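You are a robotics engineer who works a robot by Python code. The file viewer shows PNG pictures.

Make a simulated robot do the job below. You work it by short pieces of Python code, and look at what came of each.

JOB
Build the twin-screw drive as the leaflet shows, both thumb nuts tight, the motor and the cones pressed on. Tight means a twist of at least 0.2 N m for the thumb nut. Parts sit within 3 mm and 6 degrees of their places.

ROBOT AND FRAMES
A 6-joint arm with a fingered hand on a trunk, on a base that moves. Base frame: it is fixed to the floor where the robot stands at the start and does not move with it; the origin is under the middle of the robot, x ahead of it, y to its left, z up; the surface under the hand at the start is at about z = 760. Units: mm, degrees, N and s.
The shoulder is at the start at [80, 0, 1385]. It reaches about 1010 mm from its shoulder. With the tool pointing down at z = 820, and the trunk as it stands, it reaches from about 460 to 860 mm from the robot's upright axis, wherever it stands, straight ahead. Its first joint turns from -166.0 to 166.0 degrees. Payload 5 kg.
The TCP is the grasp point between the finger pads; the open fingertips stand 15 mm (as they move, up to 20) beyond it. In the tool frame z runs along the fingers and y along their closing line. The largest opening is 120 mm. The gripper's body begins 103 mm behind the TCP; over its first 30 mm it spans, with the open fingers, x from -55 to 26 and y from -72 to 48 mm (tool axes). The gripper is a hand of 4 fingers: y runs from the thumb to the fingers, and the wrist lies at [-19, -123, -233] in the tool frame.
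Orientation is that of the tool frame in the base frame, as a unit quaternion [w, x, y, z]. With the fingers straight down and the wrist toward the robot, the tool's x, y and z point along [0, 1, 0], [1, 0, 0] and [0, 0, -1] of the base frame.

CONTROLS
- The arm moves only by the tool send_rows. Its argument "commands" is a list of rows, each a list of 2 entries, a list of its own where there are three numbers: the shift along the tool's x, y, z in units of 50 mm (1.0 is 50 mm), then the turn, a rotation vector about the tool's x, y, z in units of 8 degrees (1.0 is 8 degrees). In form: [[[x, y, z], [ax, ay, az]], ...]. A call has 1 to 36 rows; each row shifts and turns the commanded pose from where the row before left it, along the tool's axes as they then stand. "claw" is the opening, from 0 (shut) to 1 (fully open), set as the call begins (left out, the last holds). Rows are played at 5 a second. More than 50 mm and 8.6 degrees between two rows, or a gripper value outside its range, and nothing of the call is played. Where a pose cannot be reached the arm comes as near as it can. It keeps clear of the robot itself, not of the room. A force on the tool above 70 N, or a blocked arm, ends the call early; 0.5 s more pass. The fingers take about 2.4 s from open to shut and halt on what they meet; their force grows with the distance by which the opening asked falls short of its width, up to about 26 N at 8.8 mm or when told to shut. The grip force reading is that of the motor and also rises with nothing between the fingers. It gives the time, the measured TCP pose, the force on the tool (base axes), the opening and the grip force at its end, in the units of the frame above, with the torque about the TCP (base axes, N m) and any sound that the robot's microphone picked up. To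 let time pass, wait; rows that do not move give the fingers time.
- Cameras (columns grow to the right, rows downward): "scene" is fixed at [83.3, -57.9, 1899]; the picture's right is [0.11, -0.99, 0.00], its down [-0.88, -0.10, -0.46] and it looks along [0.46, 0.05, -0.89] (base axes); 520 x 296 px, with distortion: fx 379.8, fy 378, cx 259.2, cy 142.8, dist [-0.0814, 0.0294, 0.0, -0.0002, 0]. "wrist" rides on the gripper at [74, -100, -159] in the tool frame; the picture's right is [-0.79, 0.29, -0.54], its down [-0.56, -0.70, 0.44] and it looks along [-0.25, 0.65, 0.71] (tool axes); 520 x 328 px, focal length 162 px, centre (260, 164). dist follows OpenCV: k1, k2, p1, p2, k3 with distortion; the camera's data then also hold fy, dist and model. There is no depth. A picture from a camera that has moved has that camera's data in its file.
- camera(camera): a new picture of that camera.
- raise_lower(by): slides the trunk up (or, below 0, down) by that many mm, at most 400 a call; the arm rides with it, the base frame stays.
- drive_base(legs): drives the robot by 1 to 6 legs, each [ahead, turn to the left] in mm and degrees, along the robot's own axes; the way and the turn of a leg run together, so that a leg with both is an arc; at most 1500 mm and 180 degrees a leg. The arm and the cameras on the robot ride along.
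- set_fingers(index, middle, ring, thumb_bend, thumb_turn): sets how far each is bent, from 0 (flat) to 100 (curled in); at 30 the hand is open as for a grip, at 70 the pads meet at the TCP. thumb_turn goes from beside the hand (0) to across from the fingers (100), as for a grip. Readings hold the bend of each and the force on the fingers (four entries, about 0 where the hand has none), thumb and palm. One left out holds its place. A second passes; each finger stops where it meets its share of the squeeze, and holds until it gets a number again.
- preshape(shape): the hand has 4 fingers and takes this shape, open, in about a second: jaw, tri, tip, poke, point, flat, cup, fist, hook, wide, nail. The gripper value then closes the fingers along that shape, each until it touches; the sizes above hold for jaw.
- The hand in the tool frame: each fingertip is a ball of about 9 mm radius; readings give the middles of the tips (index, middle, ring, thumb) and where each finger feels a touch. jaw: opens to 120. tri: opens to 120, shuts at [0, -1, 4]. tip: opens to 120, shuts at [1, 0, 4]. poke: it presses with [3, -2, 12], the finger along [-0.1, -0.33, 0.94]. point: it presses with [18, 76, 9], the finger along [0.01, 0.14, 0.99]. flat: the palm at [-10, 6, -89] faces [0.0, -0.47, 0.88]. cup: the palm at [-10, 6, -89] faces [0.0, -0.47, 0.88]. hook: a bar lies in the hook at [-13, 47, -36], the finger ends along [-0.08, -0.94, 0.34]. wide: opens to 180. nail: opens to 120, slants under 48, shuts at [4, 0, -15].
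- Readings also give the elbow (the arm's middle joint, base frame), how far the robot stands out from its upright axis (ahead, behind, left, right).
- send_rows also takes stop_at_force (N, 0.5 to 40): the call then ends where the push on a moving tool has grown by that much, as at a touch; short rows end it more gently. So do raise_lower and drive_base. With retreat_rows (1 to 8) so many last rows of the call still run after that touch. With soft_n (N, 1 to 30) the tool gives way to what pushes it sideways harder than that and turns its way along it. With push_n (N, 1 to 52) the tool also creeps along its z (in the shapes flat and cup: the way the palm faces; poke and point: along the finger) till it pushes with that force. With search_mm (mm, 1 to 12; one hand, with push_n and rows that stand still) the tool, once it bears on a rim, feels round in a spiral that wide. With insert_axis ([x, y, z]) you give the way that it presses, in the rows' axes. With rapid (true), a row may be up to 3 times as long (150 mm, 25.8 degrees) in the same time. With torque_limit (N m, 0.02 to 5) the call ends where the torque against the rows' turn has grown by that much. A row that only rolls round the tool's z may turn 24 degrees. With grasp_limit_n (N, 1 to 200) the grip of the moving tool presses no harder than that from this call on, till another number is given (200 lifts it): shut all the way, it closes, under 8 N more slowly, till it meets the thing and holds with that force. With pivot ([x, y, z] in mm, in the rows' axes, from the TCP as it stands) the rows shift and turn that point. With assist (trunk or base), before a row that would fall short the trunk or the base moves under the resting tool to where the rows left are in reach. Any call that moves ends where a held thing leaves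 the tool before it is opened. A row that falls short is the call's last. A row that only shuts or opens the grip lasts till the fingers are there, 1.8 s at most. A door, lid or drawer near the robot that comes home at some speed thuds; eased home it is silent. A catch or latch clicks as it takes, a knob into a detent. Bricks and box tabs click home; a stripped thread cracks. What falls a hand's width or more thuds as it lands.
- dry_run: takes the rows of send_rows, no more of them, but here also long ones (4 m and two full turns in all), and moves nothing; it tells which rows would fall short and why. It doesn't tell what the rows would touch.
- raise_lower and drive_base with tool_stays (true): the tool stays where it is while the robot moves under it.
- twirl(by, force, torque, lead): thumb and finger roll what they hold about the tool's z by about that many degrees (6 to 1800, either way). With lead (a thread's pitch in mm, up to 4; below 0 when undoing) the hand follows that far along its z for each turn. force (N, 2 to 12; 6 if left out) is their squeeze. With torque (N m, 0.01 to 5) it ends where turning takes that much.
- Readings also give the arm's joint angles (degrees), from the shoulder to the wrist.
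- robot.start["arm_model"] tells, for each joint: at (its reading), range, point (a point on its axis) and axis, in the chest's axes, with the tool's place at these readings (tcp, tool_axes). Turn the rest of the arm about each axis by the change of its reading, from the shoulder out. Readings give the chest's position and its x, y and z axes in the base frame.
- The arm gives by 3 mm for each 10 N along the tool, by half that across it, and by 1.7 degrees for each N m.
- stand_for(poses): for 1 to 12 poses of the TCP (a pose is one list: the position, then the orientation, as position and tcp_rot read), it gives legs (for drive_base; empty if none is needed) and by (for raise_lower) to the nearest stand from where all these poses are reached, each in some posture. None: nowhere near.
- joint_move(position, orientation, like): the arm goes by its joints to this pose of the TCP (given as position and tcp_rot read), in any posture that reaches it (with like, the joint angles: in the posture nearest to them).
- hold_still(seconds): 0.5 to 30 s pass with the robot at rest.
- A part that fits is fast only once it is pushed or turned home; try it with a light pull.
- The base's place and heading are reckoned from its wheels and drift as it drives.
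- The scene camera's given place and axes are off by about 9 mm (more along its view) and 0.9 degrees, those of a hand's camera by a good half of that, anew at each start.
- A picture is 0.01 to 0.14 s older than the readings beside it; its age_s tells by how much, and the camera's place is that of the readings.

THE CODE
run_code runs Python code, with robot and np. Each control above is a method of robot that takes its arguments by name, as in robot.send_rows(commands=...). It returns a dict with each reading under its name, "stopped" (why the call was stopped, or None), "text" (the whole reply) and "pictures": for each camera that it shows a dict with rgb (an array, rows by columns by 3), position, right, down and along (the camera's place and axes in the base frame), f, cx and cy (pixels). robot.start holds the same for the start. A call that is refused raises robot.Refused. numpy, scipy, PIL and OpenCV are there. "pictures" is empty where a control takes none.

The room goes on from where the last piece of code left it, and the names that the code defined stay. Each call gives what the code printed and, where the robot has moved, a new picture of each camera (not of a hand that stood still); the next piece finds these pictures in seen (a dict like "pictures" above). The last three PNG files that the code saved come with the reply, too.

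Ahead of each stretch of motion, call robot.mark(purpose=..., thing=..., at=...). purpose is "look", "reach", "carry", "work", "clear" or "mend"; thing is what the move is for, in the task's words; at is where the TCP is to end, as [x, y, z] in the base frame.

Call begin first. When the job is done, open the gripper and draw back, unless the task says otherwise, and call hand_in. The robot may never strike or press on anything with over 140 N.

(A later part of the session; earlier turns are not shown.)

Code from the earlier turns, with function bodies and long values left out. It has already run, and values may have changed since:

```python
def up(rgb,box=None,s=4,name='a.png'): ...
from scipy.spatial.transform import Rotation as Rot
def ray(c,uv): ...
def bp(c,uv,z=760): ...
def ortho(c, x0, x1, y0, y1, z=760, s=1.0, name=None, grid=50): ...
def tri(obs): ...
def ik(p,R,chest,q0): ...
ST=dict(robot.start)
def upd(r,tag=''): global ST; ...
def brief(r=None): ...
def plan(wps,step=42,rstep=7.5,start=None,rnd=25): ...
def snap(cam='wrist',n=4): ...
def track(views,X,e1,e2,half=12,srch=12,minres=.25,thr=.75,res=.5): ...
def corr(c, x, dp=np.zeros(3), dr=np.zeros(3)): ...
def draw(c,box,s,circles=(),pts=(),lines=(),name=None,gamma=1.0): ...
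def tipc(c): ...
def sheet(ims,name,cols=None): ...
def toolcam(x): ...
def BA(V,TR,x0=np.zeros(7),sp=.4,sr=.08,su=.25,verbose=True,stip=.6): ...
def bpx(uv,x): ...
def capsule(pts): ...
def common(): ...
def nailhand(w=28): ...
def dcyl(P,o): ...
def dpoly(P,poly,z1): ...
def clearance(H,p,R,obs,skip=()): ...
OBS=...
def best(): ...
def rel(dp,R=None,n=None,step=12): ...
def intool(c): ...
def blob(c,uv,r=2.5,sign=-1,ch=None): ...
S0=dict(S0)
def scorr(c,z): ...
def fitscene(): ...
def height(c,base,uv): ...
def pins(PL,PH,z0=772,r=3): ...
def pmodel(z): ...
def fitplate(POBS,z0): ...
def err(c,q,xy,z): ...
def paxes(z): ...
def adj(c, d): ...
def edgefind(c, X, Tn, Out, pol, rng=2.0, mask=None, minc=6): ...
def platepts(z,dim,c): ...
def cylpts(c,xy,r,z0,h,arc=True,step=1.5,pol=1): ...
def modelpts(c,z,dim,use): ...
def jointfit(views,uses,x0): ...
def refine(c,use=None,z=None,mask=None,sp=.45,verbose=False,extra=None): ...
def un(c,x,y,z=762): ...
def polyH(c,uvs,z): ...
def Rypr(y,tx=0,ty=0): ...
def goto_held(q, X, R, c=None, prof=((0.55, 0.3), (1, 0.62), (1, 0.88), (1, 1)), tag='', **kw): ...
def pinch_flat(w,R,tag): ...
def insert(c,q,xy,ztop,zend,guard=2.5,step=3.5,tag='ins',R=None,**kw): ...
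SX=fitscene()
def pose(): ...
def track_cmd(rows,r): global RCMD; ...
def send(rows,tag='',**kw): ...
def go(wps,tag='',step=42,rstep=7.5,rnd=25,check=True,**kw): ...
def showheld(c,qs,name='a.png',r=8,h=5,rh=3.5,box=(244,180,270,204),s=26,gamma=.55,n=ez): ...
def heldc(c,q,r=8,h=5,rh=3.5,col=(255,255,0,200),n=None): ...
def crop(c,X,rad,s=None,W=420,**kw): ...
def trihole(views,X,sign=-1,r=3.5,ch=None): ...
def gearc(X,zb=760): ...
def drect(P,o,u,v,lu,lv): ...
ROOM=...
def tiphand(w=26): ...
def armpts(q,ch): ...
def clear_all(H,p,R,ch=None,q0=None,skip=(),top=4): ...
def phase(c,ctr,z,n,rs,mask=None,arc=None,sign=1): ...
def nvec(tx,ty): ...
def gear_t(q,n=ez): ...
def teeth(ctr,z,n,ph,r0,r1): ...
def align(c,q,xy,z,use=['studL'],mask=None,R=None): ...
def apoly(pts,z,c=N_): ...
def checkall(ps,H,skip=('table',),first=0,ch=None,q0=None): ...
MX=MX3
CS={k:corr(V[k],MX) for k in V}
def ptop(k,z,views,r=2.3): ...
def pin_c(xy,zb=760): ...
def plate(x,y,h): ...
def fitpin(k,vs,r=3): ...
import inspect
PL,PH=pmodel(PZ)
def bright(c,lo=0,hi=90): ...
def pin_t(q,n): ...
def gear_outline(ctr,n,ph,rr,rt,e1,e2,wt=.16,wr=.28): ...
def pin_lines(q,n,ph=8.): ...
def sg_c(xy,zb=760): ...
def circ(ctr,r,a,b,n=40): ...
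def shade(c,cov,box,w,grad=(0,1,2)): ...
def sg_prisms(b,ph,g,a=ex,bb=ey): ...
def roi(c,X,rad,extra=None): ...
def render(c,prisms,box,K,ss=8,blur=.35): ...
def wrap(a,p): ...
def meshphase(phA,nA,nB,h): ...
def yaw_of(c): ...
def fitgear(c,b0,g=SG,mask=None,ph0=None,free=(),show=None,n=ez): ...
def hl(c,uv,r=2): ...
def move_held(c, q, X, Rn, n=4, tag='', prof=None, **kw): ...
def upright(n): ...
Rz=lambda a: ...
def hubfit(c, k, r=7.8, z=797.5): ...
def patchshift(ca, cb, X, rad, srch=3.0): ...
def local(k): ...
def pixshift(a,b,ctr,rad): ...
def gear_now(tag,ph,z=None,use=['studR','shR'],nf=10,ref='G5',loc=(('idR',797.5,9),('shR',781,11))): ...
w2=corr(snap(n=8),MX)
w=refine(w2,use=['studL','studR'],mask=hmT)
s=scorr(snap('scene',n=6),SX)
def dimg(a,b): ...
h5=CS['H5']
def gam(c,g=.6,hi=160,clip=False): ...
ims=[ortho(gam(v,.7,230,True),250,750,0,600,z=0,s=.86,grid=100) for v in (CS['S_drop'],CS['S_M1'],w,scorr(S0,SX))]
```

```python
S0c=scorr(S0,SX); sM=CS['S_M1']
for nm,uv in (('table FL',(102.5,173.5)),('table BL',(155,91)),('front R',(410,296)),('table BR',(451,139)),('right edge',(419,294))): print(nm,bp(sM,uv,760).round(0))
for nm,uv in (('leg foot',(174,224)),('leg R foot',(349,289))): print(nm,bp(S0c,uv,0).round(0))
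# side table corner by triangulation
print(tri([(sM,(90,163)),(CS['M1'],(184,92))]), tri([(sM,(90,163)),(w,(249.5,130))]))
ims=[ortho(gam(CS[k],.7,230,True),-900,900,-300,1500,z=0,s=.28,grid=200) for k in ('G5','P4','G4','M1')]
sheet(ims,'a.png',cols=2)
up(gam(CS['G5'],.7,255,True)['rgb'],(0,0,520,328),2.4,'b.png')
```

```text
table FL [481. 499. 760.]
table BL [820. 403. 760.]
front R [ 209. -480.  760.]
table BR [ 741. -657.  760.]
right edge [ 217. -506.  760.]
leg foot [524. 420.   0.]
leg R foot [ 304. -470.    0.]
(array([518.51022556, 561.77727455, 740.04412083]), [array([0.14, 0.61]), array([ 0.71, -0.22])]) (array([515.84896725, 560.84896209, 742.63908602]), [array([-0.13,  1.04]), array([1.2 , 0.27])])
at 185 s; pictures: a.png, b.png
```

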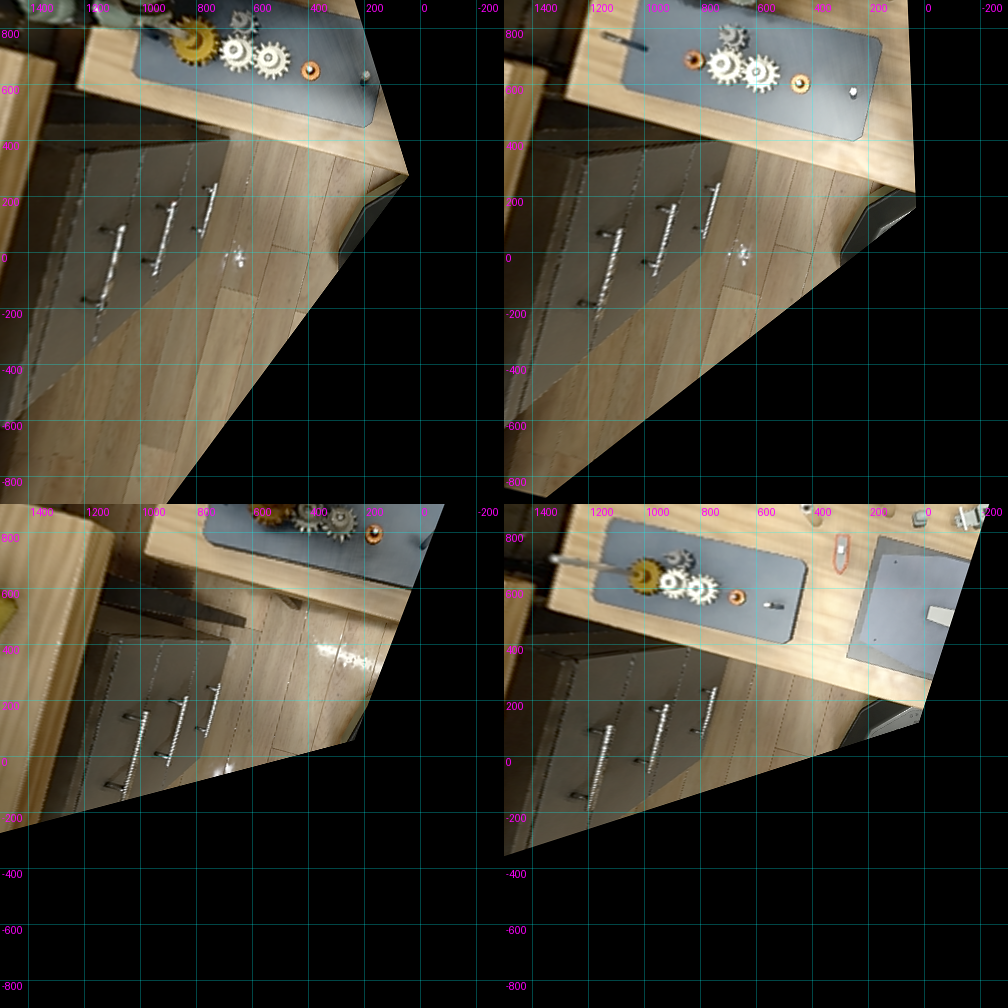

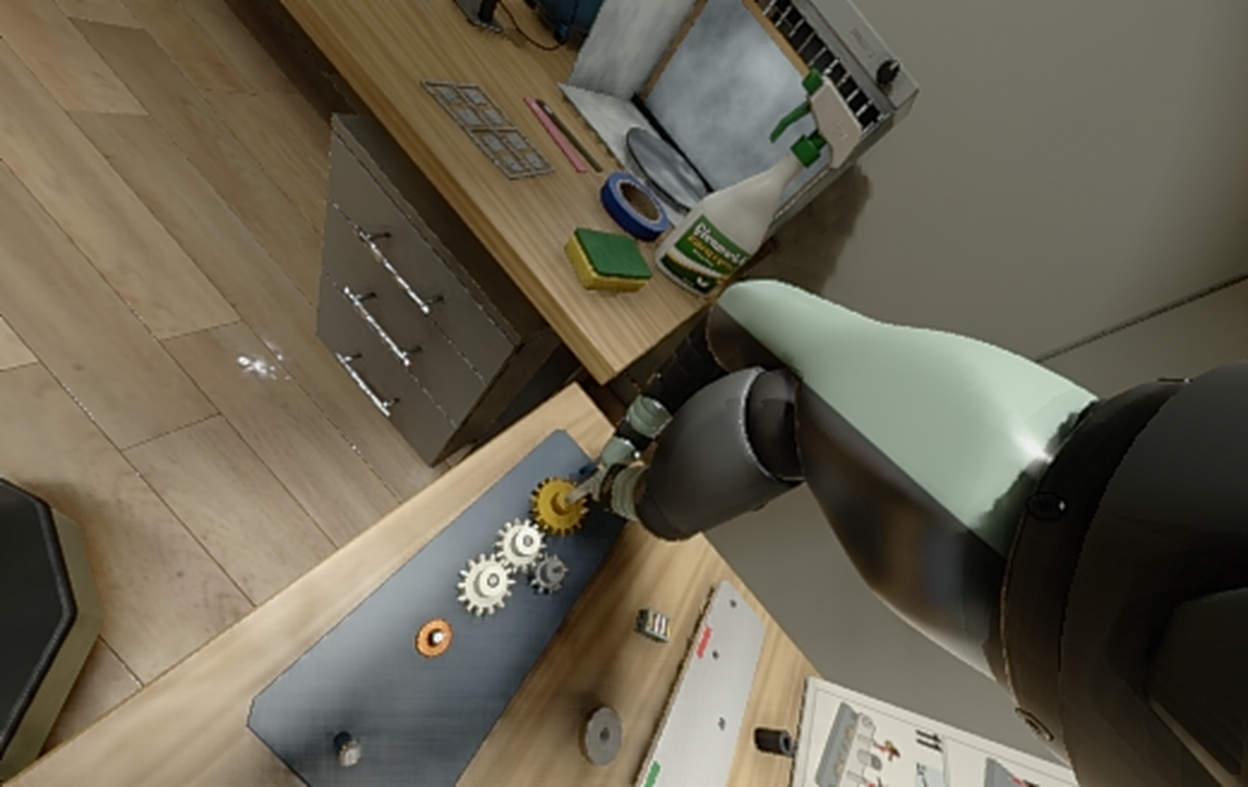

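```python
nU=np.array([.965,-.262]); mV=np.array([.262,.965])
def uv2xy(u,v): return u*nU+v*mV
def boxsdf(u0,u1,v0,v1,z0,z1):
    def f(P):
        Q=np.c_[P[:,:2]@nU,P[:,:2]@mV,P[:,2]]; d=np.maximum(np.array([u0,v0,z0])-Q,Q-np.array([u1,v1,z1]))
        return np.linalg.norm(np.maximum(d,0),axis=1)+np.minimum(d.max(1),0)
    return f
FURN=dict(top=boxsdf(330,890,-440,610,670,760),legFL=boxsdf(375,445,520,590,0,700),legFR=boxsdf(375,445,-420,-350,0,700),legBL=boxsdf(790,870,520,590,0,700),
 side=boxsdf(-1200,360,672,1400,660,745),drawers=boxsdf(-250,330,735,1300,0,700),sideleg=boxsdf(270,360,690,790,0,700),
 wall=lambda P:870-P[:,:2]@nU,floor=lambda P:P[:,2],
 base=lambda P:np.maximum(np.hypot(P[:,0],P[:,1])-330,P[:,2]-260))
def roomcheck(ps,H,ch=None,q0=None,verbose=True,skip=()):
    ch=np.array(ST['chest position']) if ch is None else np.array(ch,float); q=ST['joint angles'] if q0 is None else q0; out=[]; we=0; m6=0
    for p,R in ps:
        q,e=ik(p,R,ch,q); S=np.r_[np.c_[H[:,:3]@R.T+p,H[:,3]],armpts(q,ch)]
        out.append(min((round(float((f(S[:,:3])-S[:,3]).min())),k) for k,f in FURN.items() if k not in skip)); we=max(we,e); m6=max(m6,abs(q[5]))
    if verbose: print('ik',round(we,1),'j6',round(m6),' '.join('%s:%d'%(k,v) for v,k in out),np.round(q))
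    return q,we,min(out)
print(Rypr(0,20,0)[:,2],Rypr(0,0,20)[:,2])
H=tiphand(27)
for xy_,z,yaw,tx in (((300,440),880,20,20),((330,420),880,20,20),((300,440),880,30,-20),((330,420),880,30,-20),((300,470),880,40,-25)):
    R=Rypr(yaw,tx,0); print(xy_,yaw,tx,R[:,2].round(2))
    for dz in (0,-200,-400,-588): roomcheck([(np.r_[xy_,z+dz],R)],H,ch=[0,0,1309+dz],q0=[-50,10,0,110,-10,-100,20])
```

```text
[-0.34202014  0.         -0.93969262] [ 0.          0.34202014 -0.93969262]
(300, 440) 20 20 [-0.32 -0.12 -0.94]
ik 15.9 j6 115 top:169 [ -65.   18.    0.  114.  -13. -115.   37.]
ik 15.9 j6 115 top:65 [ -65.   18.    0.  114.  -13. -115.   37.]
ik 15.9 j6 115 side:109 [ -65.   18.    0.  114.  -13. -115.   37.]
ik 15.9 j6 115 base:23 [ -65.   18.    0.  114.  -13. -115.   37.]
(330, 420) 20 20 [-0.32 -0.12 -0.94]
ik 14.1 j6 115 top:145 [ -60.   17.    0.  115.  -12. -115.   33.]
ik 14.1 j6 115 top:31 [ -60.   17.    0.  115.  -12. -115.   33.]
ik 14.1 j6 115 top:78 [ -60.   17.    0.  115.  -12. -115.   33.]
ik 14.1 j6 115 base:22 [ -60.   17.    0.  115.  -12. -115.   33.]
(300, 440) 30 -20 [ 0.3   0.17 -0.94]
ik 0.0 j6 81 top:179 [-79.  -2.   0. 125. -40. -81.  40.]
ik 0.0 j6 81 top:111 [-79.  -2.   0. 125. -40. -81.  40.]
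ik 0.0 j6 81 top:141 [-79.  -2.   0. 125. -40. -81.  40.]
ik 0.0 j6 81 base:-9 [-79.  -2.   0. 125. -40. -81.  40.]
(330, 420) 30 -20 [ 0.3   0.17 -0.94]
ik 0.0 j6 78 top:155 [-73.  -3.   0. 127. -36. -78.  36.]
ik 0.0 j6 78 top:77 [-73.  -3.   0. 127. -36. -78.  36.]
ik 0.0 j6 78 top:115 [-73.  -3.   0. 127. -36. -78.  36.]
ik 0.0 j6 78 base:-10 [-73.  -3.   0. 127. -36. -78.  36.]
(300, 470) 40 -25 [ 0.32  0.27 -0.91]
ik 0.0 j6 68 side:176 [-77.  -3.   0. 124. -35. -68.  34.]
ik 0.0 j6 68 side:108 [-77.  -3.   0. 124. -35. -68.  34.]
ik 0.0 j6 68 side:147 [-77.  -3.   0. 124. -35. -68.  34.]
ik 0.0 j6 68 base:-10 [-77.  -3.   0. 124. -35. -68.  34.]
at 185 s; pictures: none, as the robot has not moved
```

```python
p0,R0=pose(); R=Rypr(25,-15,0)
wps=[([410,260,935],Rypr(45,-10,0)),([305,440,890],R)]
ps=plan(wps,rnd=50); checkall(ps,H,skip=('table','sh2','g2')); roomcheck(ps,H)
robot.mark(purpose='mend',thing='shaft gear',at=[305,440,890])
r=go(wps,'to gap',rnd=50)
c=corr(snap(n=4),MX); CS['M2']=c; s=scorr(snap('scene',n=6),SX); CS['S_M2']=s
up(gam(c,.7,255,True)['rgb'],(0,0,520,328),2.4,'a.png'); ortho(gam(s,.7,230,True),300,750,-200,600,z=0,s=1.3,grid=100,name='b.png')
```

```text
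ik 0.0 j6 107 n 11 sl1:123 studR:120 studR:111 studR:114 studR:125 sh1:131 sh1:132 sh1:144 sh1:159 sh1:174 sh1:183
ik 0.0 j6 107 top:141 top:147 top:161 top:160 top:156 top:155 top:156 top:159 top:166 top:175 top:180 [-78.   3.   0. 125. -39. -90.  39.]
t 187.4 p [305.8 440.7 885.7] ypr [ 25.  -15.   -0.2] F [0.3, -0.1, -0.6] M [0.01, 0.0, 0.02] w 27.0 gf 0.0 stop None
at 187 s; pictures: scene, wrist, a.png, b.png
```

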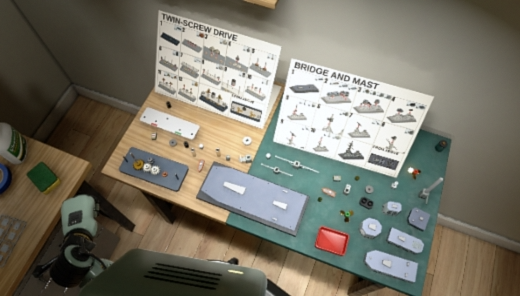

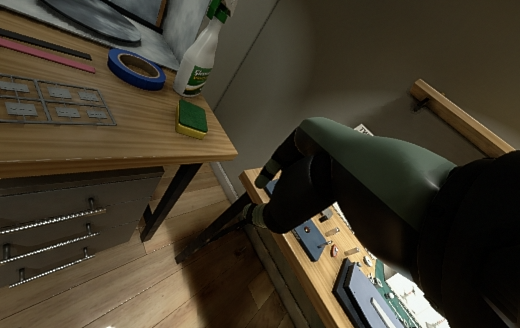

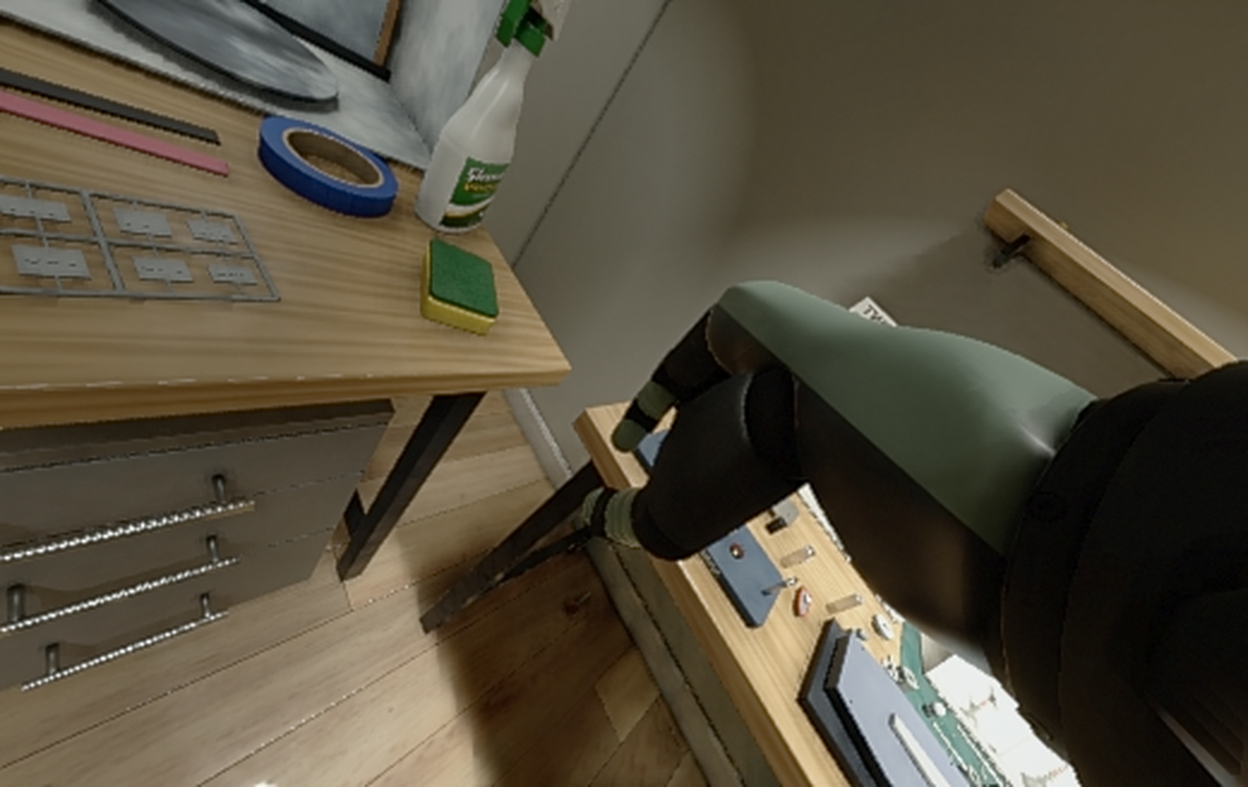

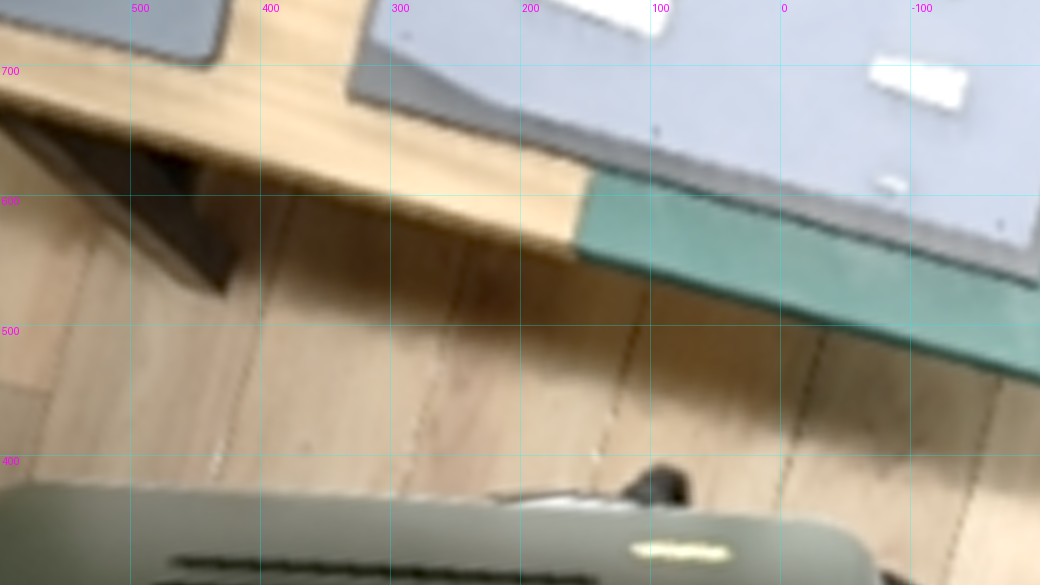

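```python
c=corr(snap(n=24),MX); CS['M2']=c
A=draw(gam(c,.6,110,True),(220,232,260,272),13); B=ortho(gam(c,.6,130,True),400,1050,0,650,z=0,s=.8,grid=100)
sheet([A,B],'a.png'); X=bp(c,(240,252),10); print(X,X[:2]@nU,X[:2]@mV,c['position'])
up(gam(c,.55,150,True)['rgb'],(160,180,340,328),5.5,'b.png')
```

```text
[839.55563885 210.92851386  10.        ] 754.9079208578243 423.5095932564415 [ 142.99853934  448.46809021 1018.68887322]
at 187 s; pictures: a.png, b.png
```

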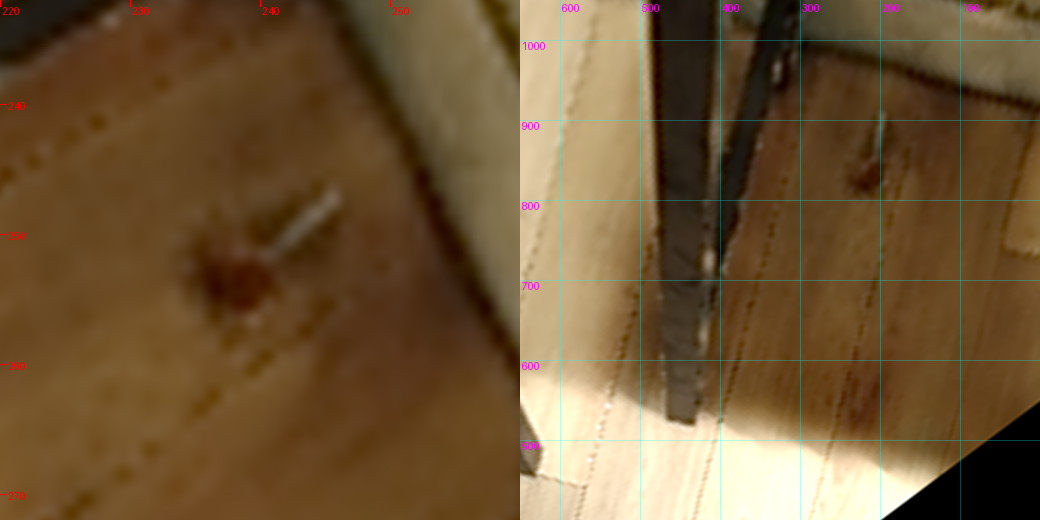

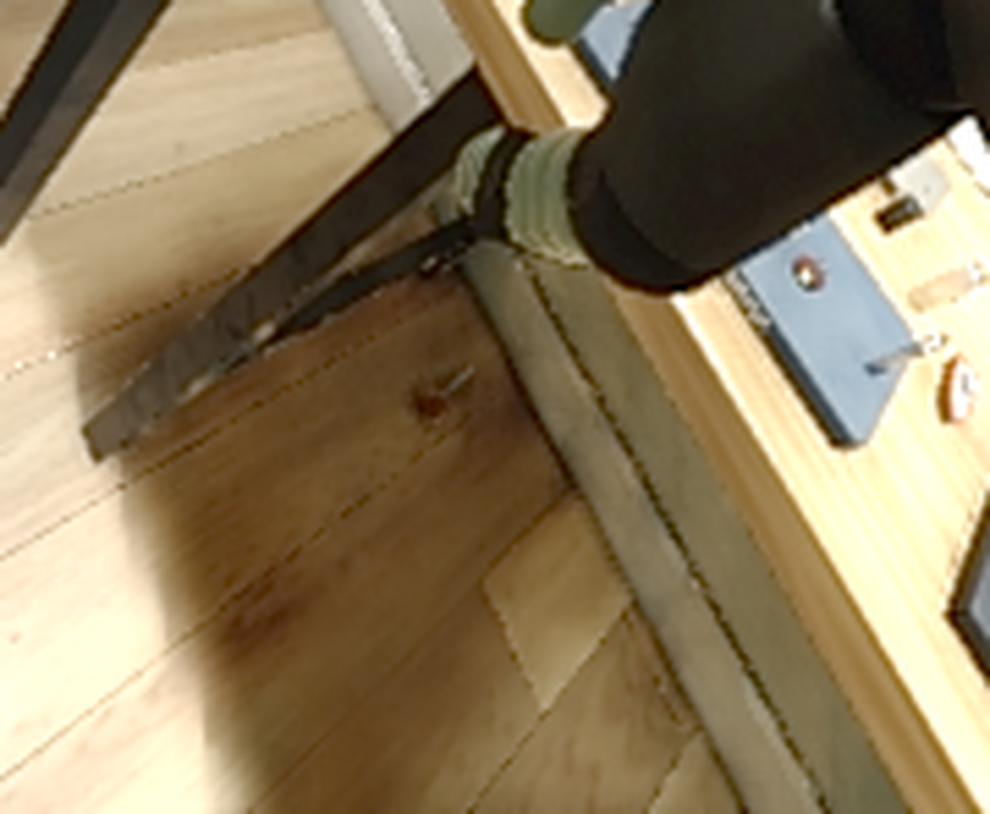

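```python
sheet([draw(gam(S0c,.7,255,True),(0,200,300,296),3.4),draw(gam(CS['S_drop'],.7,255,True),(0,200,300,296),3.4)],'a.png',cols=1)
R=Rypr(19,0,0); qq=Rot.from_matrix(R).as_quat(); 
print(robot.stand_for(poses=[[820,217,25,qq[3],qq[0],qq[1],qq[2]]]))
R=Rypr(19,-25,0); qq=Rot.from_matrix(R).as_quat(); 
print(robot.stand_for(poses=[[820,217,25,qq[3],qq[0],qq[1],qq[2]]]))
```

```text
{'stopped': None, 'text': 'legs: [[300.0, 0.0]]\nby: -500.0', 'legs': [[300.0, 0.0]], 'by': -500.0, 'pictures': {}}
{'stopped': None, 'text': 'legs: None\nby: None', 'legs': None, 'by': None, 'pictures': {}}
at 187 s; pictures: scene, wrist, a.png
```

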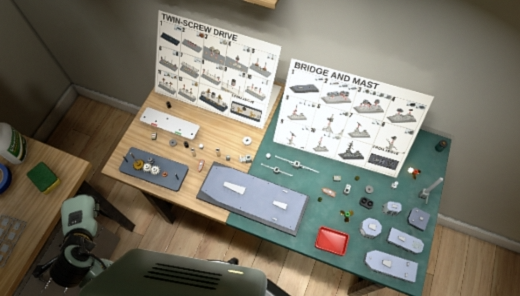

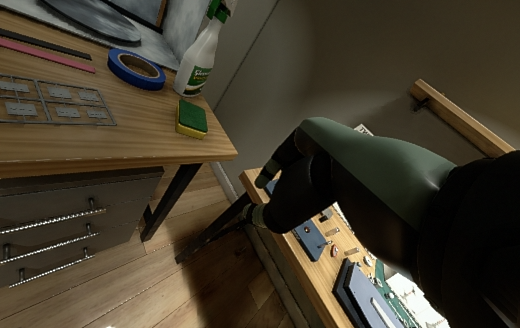

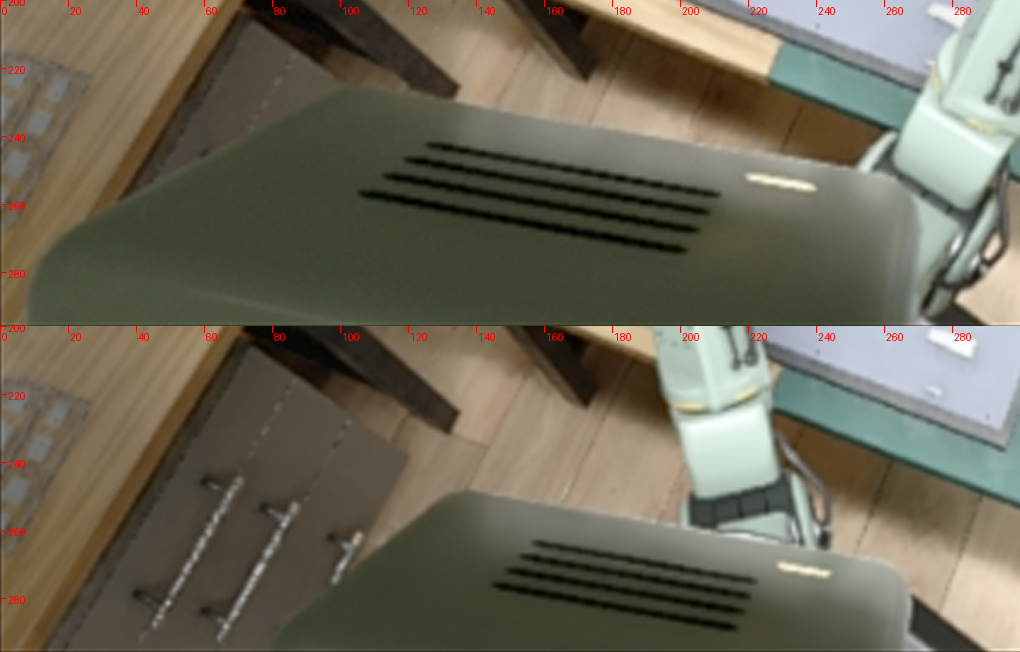

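```python
sd=dict(CS['S_drop']); sd['position']=np.array(sd['position'])+[0,0,75.2]
for a,b_ in (((230,253.5),(236.5,271.5)),((100,226),(135,249)),((125.5,242.7),(157,263.7)),((211.5,257),(222,274.7)),((268,258),(266,276))):
    X,res=tri([(S0c,a),(sd,b_)]); print((X-[0,0,1384.3]).round(0),res)
print(ST['stands out'],ST['elbow'])
```

```text
[115. -34. 286.] [array([ 0.2 , -0.06]), array([-0.14,  0.07])]
[123.  50. 282.] [array([ 0.35, -0.46]), array([-0.27,  0.38])]
[112.  25. 299.] [array([ 0.22, -0.3 ]), array([-0.16,  0.25])]
[111. -24. 290.] [array([-0.1 ,  0.08]), array([ 0.08, -0.04])]
[112. -57. 299.] [array([0.49, 0.07]), array([-0.35, -0.03])]
[355.0, 296.0, 476.0, 338.0] [91.5, 60.5, 903.5]
at 187 s; pictures: none, as the robot has not moved
```

```python
robot.mark(purpose='mend',thing='shaft gear',at=[305,440,486])
r=upd(robot.raise_lower(by=-400),'lower'); brief(r); print(r['chest position'],r['elbow'],r['trunk travel left (down, up)'],r['robot x, y, heading'])
c=corr(snap(n=16),MX); CS['M3']=c
up(gam(c,.6,200,True)['rgb'],(0,0,520,328),2.4,'a.png')
crop(gam(c,.6,130,True),[840,212,15],70,W=700,name='b.png')
```

```text
t 192.8 p [306.  442.7 488.9] ypr [ 25.1 -15.   -0.3] F [-0.1, -0.2, -0.6] M [0.01, 0.01, -0.02] w 27.0 gf 0.1 stop None
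[1.1, -0.1, 910.6] [93.3, 60.0, 506.5] [-188.0, 652.0] [-0.8, 0.2, -0.1]
at 193 s; pictures: scene, wrist, a.png, b.png
```

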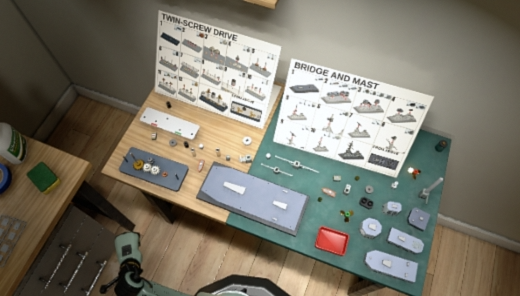

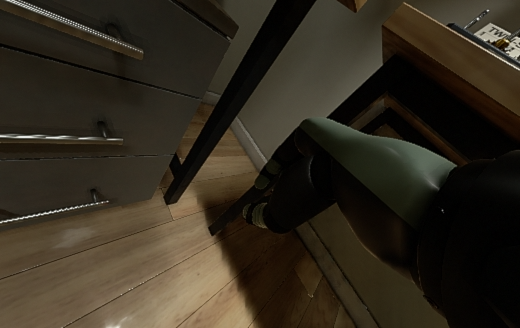

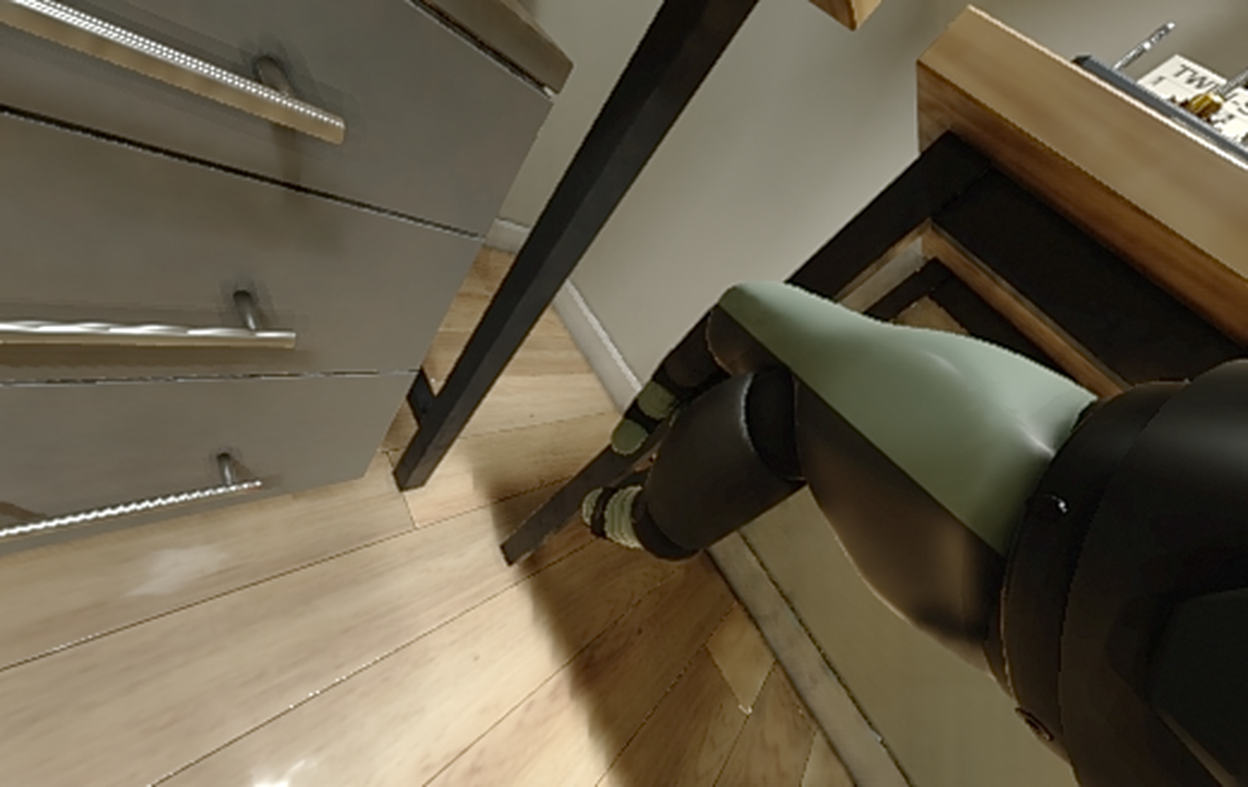

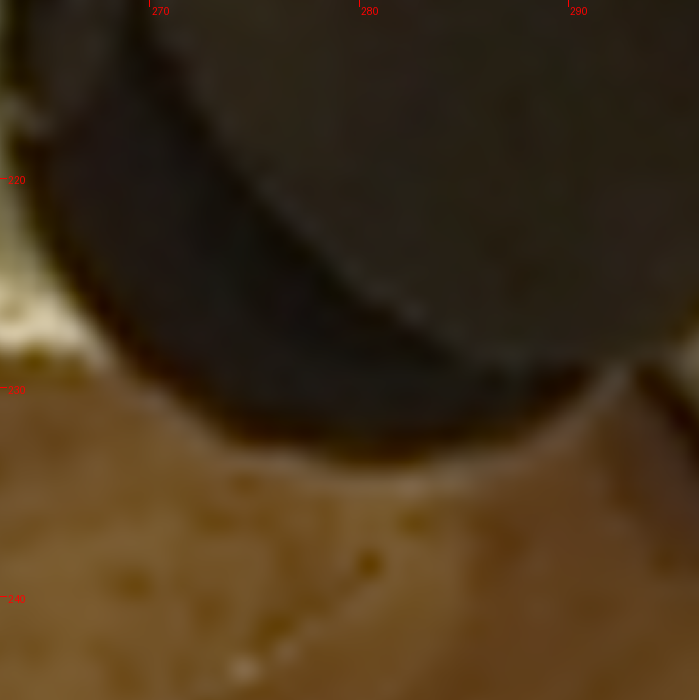

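```python
def onplane(c,uv,u0):
    d=ray(c,uv); t=(u0-c['position'][:2]@nU)/(d[:2]@nU); X=c['position']+t*d; return np.r_[X[:2]@nU,X[:2]@mV,X[2]].round(0)
print('top corner',onplane(c,(405,2.5),333),'under',onplane(c,(382.5,25),333))
for u0 in (375,396): print('leg top',onplane(c,(396,54),u0),'apron low',onplane(c,(388,91.7),u0),onplane(c,(468,160),u0))
X=bp(c,(212,235),0); print(X[:2]@nU,X[:2]@mV); X=bp(c,(209,228),0); print(X[:2]@nU,X[:2]@mV)
X=bp(c,(354,327),0); print('skirting',X[:2]@nU,X[:2]@mV)
p0,R0=pose(); R=Rypr(12,0,0)
wps=[([400,330,440],Rypr(20,-10,0)),([575,235,330],R)]
ps=plan(wps,rnd=60); q,_,_=roomcheck(ps,H)
roomcheck([(np.array([575,235,142.]),R)],H,ch=[0,0,722],q0=q)
for X,yaw,tx in (([820,217,25],19,0),([820,217,25],-13,0),([820,217,25],77,0),([860,208,15],77,0),([860,208,15],60,-15),([820,217,25],19,-15)):
    for dx in (90,130):
        print(X,yaw,tx,dx,end=' '); roomcheck([(np.array(X,float),Rypr(yaw,tx,0))],H,ch=[dx,0,722],q0=q,skip=('floor',))
```

```text
top corner [333. 615. 759.] under [333. 617. 729.]
leg top [375. 583. 725.] apron low [375. 544. 682.] [375. 399. 681.]
leg top [396. 590. 731.] apron low [396. 548. 686.] [396. 394. 685.]
391.62841138249365 554.2390459638949
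392.1927792445678 584.2255101024582
skirting 870.9557461004488 -144.4016621197328
ik 0.0 j6 89 top:120 top:109 legFL:93 legFL:77 legFL:70 top:51 top:30 top:25 top:37 top:49 top:55 [-27.   7.   0.  99.  -9. -69.  15.]
ik 0.0 j6 70 base:0 [-27.   7.   0.  99.  -9. -70.  15.]
[820, 217, 25] 19 0 90 ik 0.0 j6 35 top:48 [-16.  32.   0.  40.   3. -35.  -4.]
[820, 217, 25] 19 0 130 ik 0.0 j6 41 top:30 [-18.  24.   0.  54.   1. -41.  -2.]
[820, 217, 25] -13 0 90 ik 0.0 j6 43 top:48 [-23.  35.   0.  34. -31. -43.  54.]
[820, 217, 25] -13 0 130 ik 0.0 j6 50 top:30 [-25.  26.   0.  51. -29. -50.  51.]
[820, 217, 25] 77 0 90 ik 32.4 j6 47 top:1 [ -9.  48.   0.  12.  45. -47. -94.]
[820, 217, 25] 77 0 130 ik 9.9 j6 51 top:-17 [ -9.  47.   0.  12.  45. -51. -94.]
[860, 208, 15] 77 0 90 ik 59.4 j6 43 top:1 [ -9.  48.   0.  12.  45. -43. -96.]
[860, 208, 15] 77 0 130 ik 36.0 j6 46 top:-17 [ -9.  47.   0.  12.  45. -46. -96.]
[860, 208, 15] 60 -15 90 ik 40.6 j6 36 top:11 [  -6.   44.    0.   12.   69.  -36. -104.]
[860, 208, 15] 60 -15 130 ik 17.3 j6 40 top:-11 [  -5.   43.    0.   12.   70.  -40. -105.]
[820, 217, 25] 19 -15 90 ik 0.0 j6 19 base:24 [-16.  23.   0.  48.   7. -19.  -8.]
[820, 217, 25] 19 -15 130 ik 0.0 j6 23 base:12 [-17.  16.   0.  59.   3. -23.  -4.]
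at 193 s; pictures: none, as the robot has not moved
```

```python
FURN['top']=boxsdf(331,890,-440,617,726,760); FURN['apron']=boxsdf(375,880,-420,590,678,730); FURN['legFL']=boxsdf(385,430,543,592,0,700); FURN['stretch']=boxsdf(390,870,545,590,80,190)
R=Rypr(10,-5,0)
wps=[([380,340,380],Rypr(20,-10,0)),([630,225,310],R)]
ps=plan(wps,rnd=70); q,_,_=roomcheck(ps,H)
roomcheck([(np.array([630,225,122.]),R)],H,ch=[0,0,722],q0=q)
robot.mark(purpose='mend',thing='shaft gear',at=[630,225,310])
r=go(wps,'under table',rnd=70)
c=corr(snap(n=16),MX); CS['M4']=c
up(gam(c,.6,200,True)['rgb'],(0,0,520,328),2.4,'a.png')
crop(gam(c,.6,160,True),[840,212,15],70,W=700,name='b.png')
```

```text
ik 0.0 j6 89 legFL:158 legFL:144 legFL:127 legFL:114 legFL:101 legFL:94 legFL:94 legFL:100 apron:86 apron:81 apron:86 apron:92 apron:95 [-24.  10.   0.  89. -11. -58.  16.]
ik 0.0 j6 58 base:6 [-24.  10.   0.  89. -11. -58.  16.]
t 195.8 p [629.8 223.  305.9] ypr [10.3 -4.7  0.1] F [0.0, 0.1, 0.5] M [0.0, -0.02, -0.03] w 27.1 gf 0.1 stop None
at 196 s; pictures: scene, wrist, a.png, b.png
```

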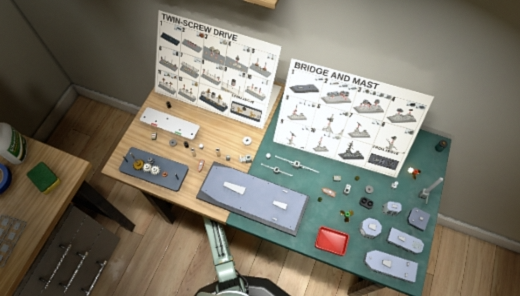

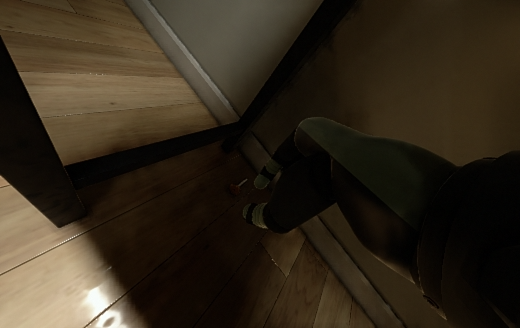

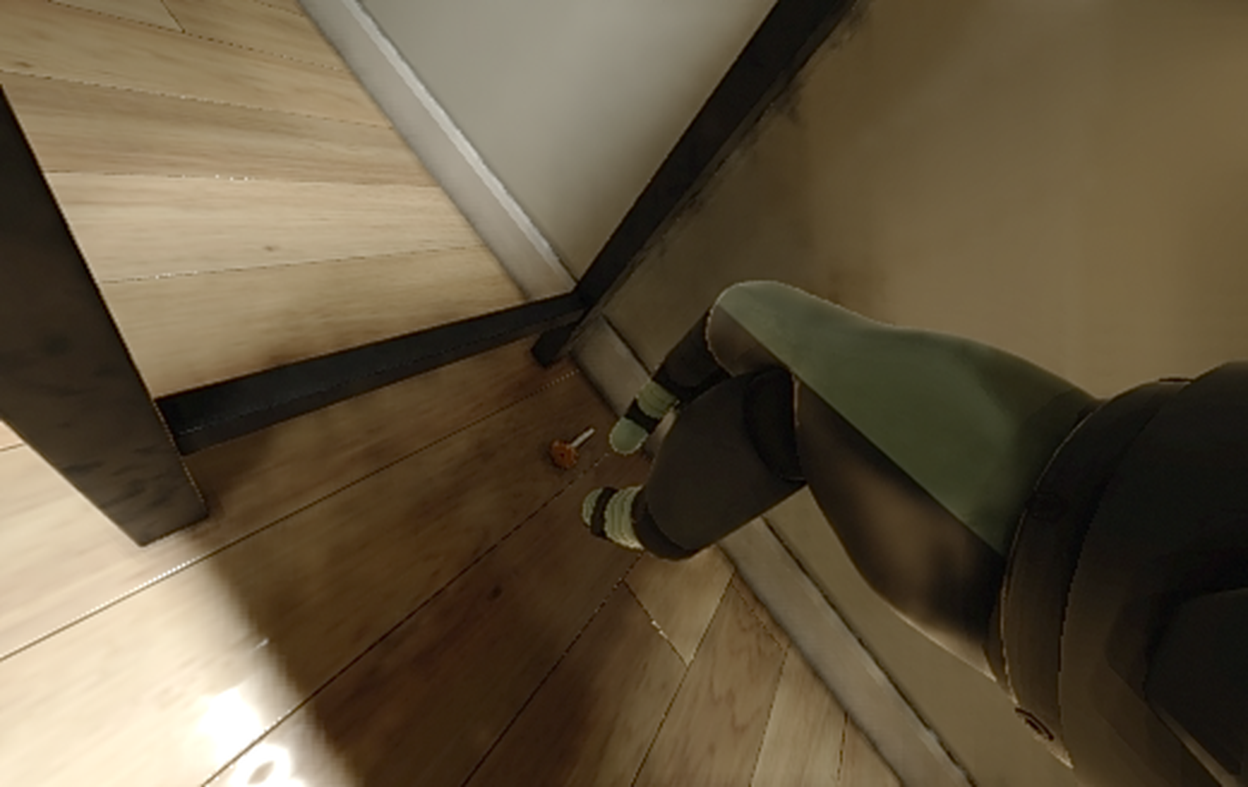

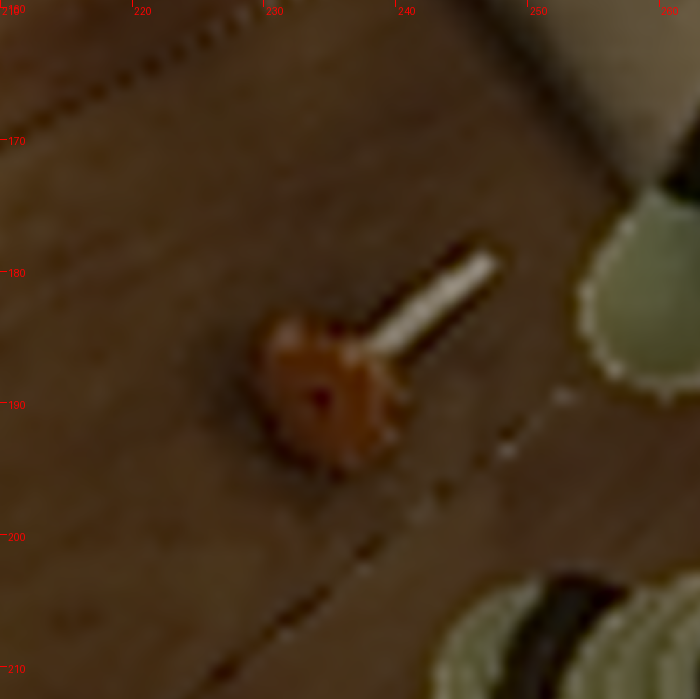

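```python
c=CS['M4']
h=blob(c,(234.3,189.7),r=1.5,sign=-1); G0=bp(c,h,19.3); T0=bp(c,(247.0,179.2),3.); d=T0-G0
print(h,G0,T0,np.linalg.norm(d),np.degrees(np.arctan2(d[1],d[0])),G0[:2]@nU,G0[:2]@mV,T0[:2]@nU)
print({k:(np.round(v,0) if len(v)==4 else (np.round(v[0],0).tolist(),v[1])) for k,v in OBS.items() if k in('slab','deck','coll','fun','boat','yard','yardm','yardp','yardp2','cabin','box','tray','sl2','dome')})
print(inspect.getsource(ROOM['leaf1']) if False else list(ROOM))
Hh=tiphand(55); Hh=Hh[np.linalg.norm(Hh[:,:3]-[74,-100,-159],axis=1)>25]; Hh=np.r_[Hh,[[78,-110,-170,20]]]
res=[]
for x in range(630,741,22):
  for y in range(40,261,30):
    gcl=clearance(np.array([[x,y,765,20.]]),np.zeros(3),np.eye(3),OBS,('table','sh2','g2'))[0][0]
    if gcl<20 or ROOM['leaf1'](np.array([[x,y,770.]]))[0]<45: continue
    for yaw in range(-150,181,15):
        R=Rypr(yaw,0,-58); p=np.array([x,y,776.])-R@[1,0,4]
        S=np.c_[Hh[:,:3]@R.T+p,Hh[:,3]]
        cl=sorted(clearance(S,np.zeros(3),np.eye(3),OBS,('table','sh2','g2'))[:1]+[(float((f(S[:,:3])-S[:,3]).min()),k) for k,f in ROOM.items()])[0]
        if cl[0]>8: res.append((round(cl[0]),cl[1],x,y,yaw,gcl))
print(Rypr(77,0,-58).round(2))
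for t in sorted(res,reverse=True)[:25]:
    R=Rypr(t[4],0,-58); p=np.array([t[2],t[3],776.])
    q,e=ik(p,R,np.array([0,0,1309.]),[-15,10,0,80,60,-60,-60]); q2,e2=ik(p,R,np.array([0,0,1309.]),[-15,10,0,80,-60,60,60])
    print(t,q.round(),round(e),q2.round(),round(e2))
```

```text
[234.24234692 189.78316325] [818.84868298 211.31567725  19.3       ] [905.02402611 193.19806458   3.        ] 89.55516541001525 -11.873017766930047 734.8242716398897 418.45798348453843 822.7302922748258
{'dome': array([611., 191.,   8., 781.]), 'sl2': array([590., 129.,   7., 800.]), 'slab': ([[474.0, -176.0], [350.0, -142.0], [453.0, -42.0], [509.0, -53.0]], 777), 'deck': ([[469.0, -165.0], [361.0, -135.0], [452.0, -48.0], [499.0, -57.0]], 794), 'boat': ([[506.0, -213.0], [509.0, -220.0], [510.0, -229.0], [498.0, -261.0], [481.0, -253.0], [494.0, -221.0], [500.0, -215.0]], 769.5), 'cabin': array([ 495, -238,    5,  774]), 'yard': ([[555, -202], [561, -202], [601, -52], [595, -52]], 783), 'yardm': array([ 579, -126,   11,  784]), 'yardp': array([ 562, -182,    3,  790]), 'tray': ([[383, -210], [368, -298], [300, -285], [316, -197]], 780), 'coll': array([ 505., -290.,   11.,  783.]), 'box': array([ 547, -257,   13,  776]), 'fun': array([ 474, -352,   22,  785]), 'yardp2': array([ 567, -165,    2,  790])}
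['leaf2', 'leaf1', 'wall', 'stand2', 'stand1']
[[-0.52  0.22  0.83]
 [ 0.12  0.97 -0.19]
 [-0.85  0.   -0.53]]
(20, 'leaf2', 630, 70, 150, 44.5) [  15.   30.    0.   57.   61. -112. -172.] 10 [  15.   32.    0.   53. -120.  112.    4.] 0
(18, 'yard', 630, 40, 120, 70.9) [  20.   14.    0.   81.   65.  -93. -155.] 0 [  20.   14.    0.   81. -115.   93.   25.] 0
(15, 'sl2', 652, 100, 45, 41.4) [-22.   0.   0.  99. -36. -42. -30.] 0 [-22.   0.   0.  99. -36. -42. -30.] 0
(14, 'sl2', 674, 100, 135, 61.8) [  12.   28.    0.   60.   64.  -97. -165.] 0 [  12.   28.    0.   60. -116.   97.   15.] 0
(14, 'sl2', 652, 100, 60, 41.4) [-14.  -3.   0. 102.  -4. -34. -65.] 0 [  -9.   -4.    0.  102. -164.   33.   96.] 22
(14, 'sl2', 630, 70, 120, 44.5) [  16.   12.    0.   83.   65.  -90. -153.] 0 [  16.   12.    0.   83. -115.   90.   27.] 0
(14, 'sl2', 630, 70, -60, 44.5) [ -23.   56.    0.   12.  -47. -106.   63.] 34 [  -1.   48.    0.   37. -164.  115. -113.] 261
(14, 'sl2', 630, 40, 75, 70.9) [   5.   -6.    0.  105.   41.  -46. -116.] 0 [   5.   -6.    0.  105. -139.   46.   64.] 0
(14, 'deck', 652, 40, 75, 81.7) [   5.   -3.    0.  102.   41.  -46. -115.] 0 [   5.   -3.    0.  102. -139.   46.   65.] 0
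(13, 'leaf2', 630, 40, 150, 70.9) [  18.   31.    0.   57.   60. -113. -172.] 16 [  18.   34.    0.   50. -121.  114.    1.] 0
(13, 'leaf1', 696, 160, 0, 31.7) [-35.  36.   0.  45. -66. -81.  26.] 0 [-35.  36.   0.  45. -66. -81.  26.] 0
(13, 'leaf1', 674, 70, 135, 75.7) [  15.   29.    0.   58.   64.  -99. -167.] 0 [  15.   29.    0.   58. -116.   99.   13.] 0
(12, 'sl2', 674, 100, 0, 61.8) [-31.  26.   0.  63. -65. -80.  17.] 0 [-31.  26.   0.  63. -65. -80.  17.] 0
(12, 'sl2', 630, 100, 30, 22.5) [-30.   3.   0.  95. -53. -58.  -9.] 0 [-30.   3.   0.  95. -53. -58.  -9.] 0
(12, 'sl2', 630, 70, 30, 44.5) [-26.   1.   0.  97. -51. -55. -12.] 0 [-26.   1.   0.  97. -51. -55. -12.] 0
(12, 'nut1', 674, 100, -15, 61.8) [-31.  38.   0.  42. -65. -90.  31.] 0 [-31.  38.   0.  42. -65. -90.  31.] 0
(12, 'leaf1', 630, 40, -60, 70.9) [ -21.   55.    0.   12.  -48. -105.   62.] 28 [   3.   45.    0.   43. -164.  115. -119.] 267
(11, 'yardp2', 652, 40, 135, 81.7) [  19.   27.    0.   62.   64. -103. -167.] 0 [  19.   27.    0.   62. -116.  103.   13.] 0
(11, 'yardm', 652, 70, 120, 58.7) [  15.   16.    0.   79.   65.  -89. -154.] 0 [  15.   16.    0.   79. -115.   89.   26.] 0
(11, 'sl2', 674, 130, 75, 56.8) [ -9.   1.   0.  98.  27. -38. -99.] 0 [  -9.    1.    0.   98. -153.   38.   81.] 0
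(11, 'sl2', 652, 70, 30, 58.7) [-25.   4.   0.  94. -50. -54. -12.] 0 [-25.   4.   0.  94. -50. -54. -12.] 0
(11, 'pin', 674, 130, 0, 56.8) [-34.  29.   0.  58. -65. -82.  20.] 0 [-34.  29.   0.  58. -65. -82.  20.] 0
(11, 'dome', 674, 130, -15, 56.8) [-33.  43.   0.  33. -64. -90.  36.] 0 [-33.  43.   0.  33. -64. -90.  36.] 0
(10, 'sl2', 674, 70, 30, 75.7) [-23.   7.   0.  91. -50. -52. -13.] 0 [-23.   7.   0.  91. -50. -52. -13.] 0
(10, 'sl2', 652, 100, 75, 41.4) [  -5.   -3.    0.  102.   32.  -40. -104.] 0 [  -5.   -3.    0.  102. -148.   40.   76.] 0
at 196 s; pictures: none, as the robot has not moved
```

```python
sheet([draw(gam(CS[k],.6,255,True),b_,4) for k,b_ in (('G5',(0,190,85,328)),('H5',(0,190,85,328)),('M1',(0,190,85,328)))],'a.png',cols=3)
A=ortho(CS['S_M2'],330,800,-250,300,z=794,s=1.05,grid=50); B=ortho(CS['M1'],330,800,-50,300,z=794,s=1.05,grid=50)
sheet([A,B],'b.png')
up(gam(scorr(snap('scene'),SX),.6,255,True)['rgb'],(170,200,320,296),6,'c.png')
```

```text
at 196 s; pictures: a.png, b.png, c.png
```

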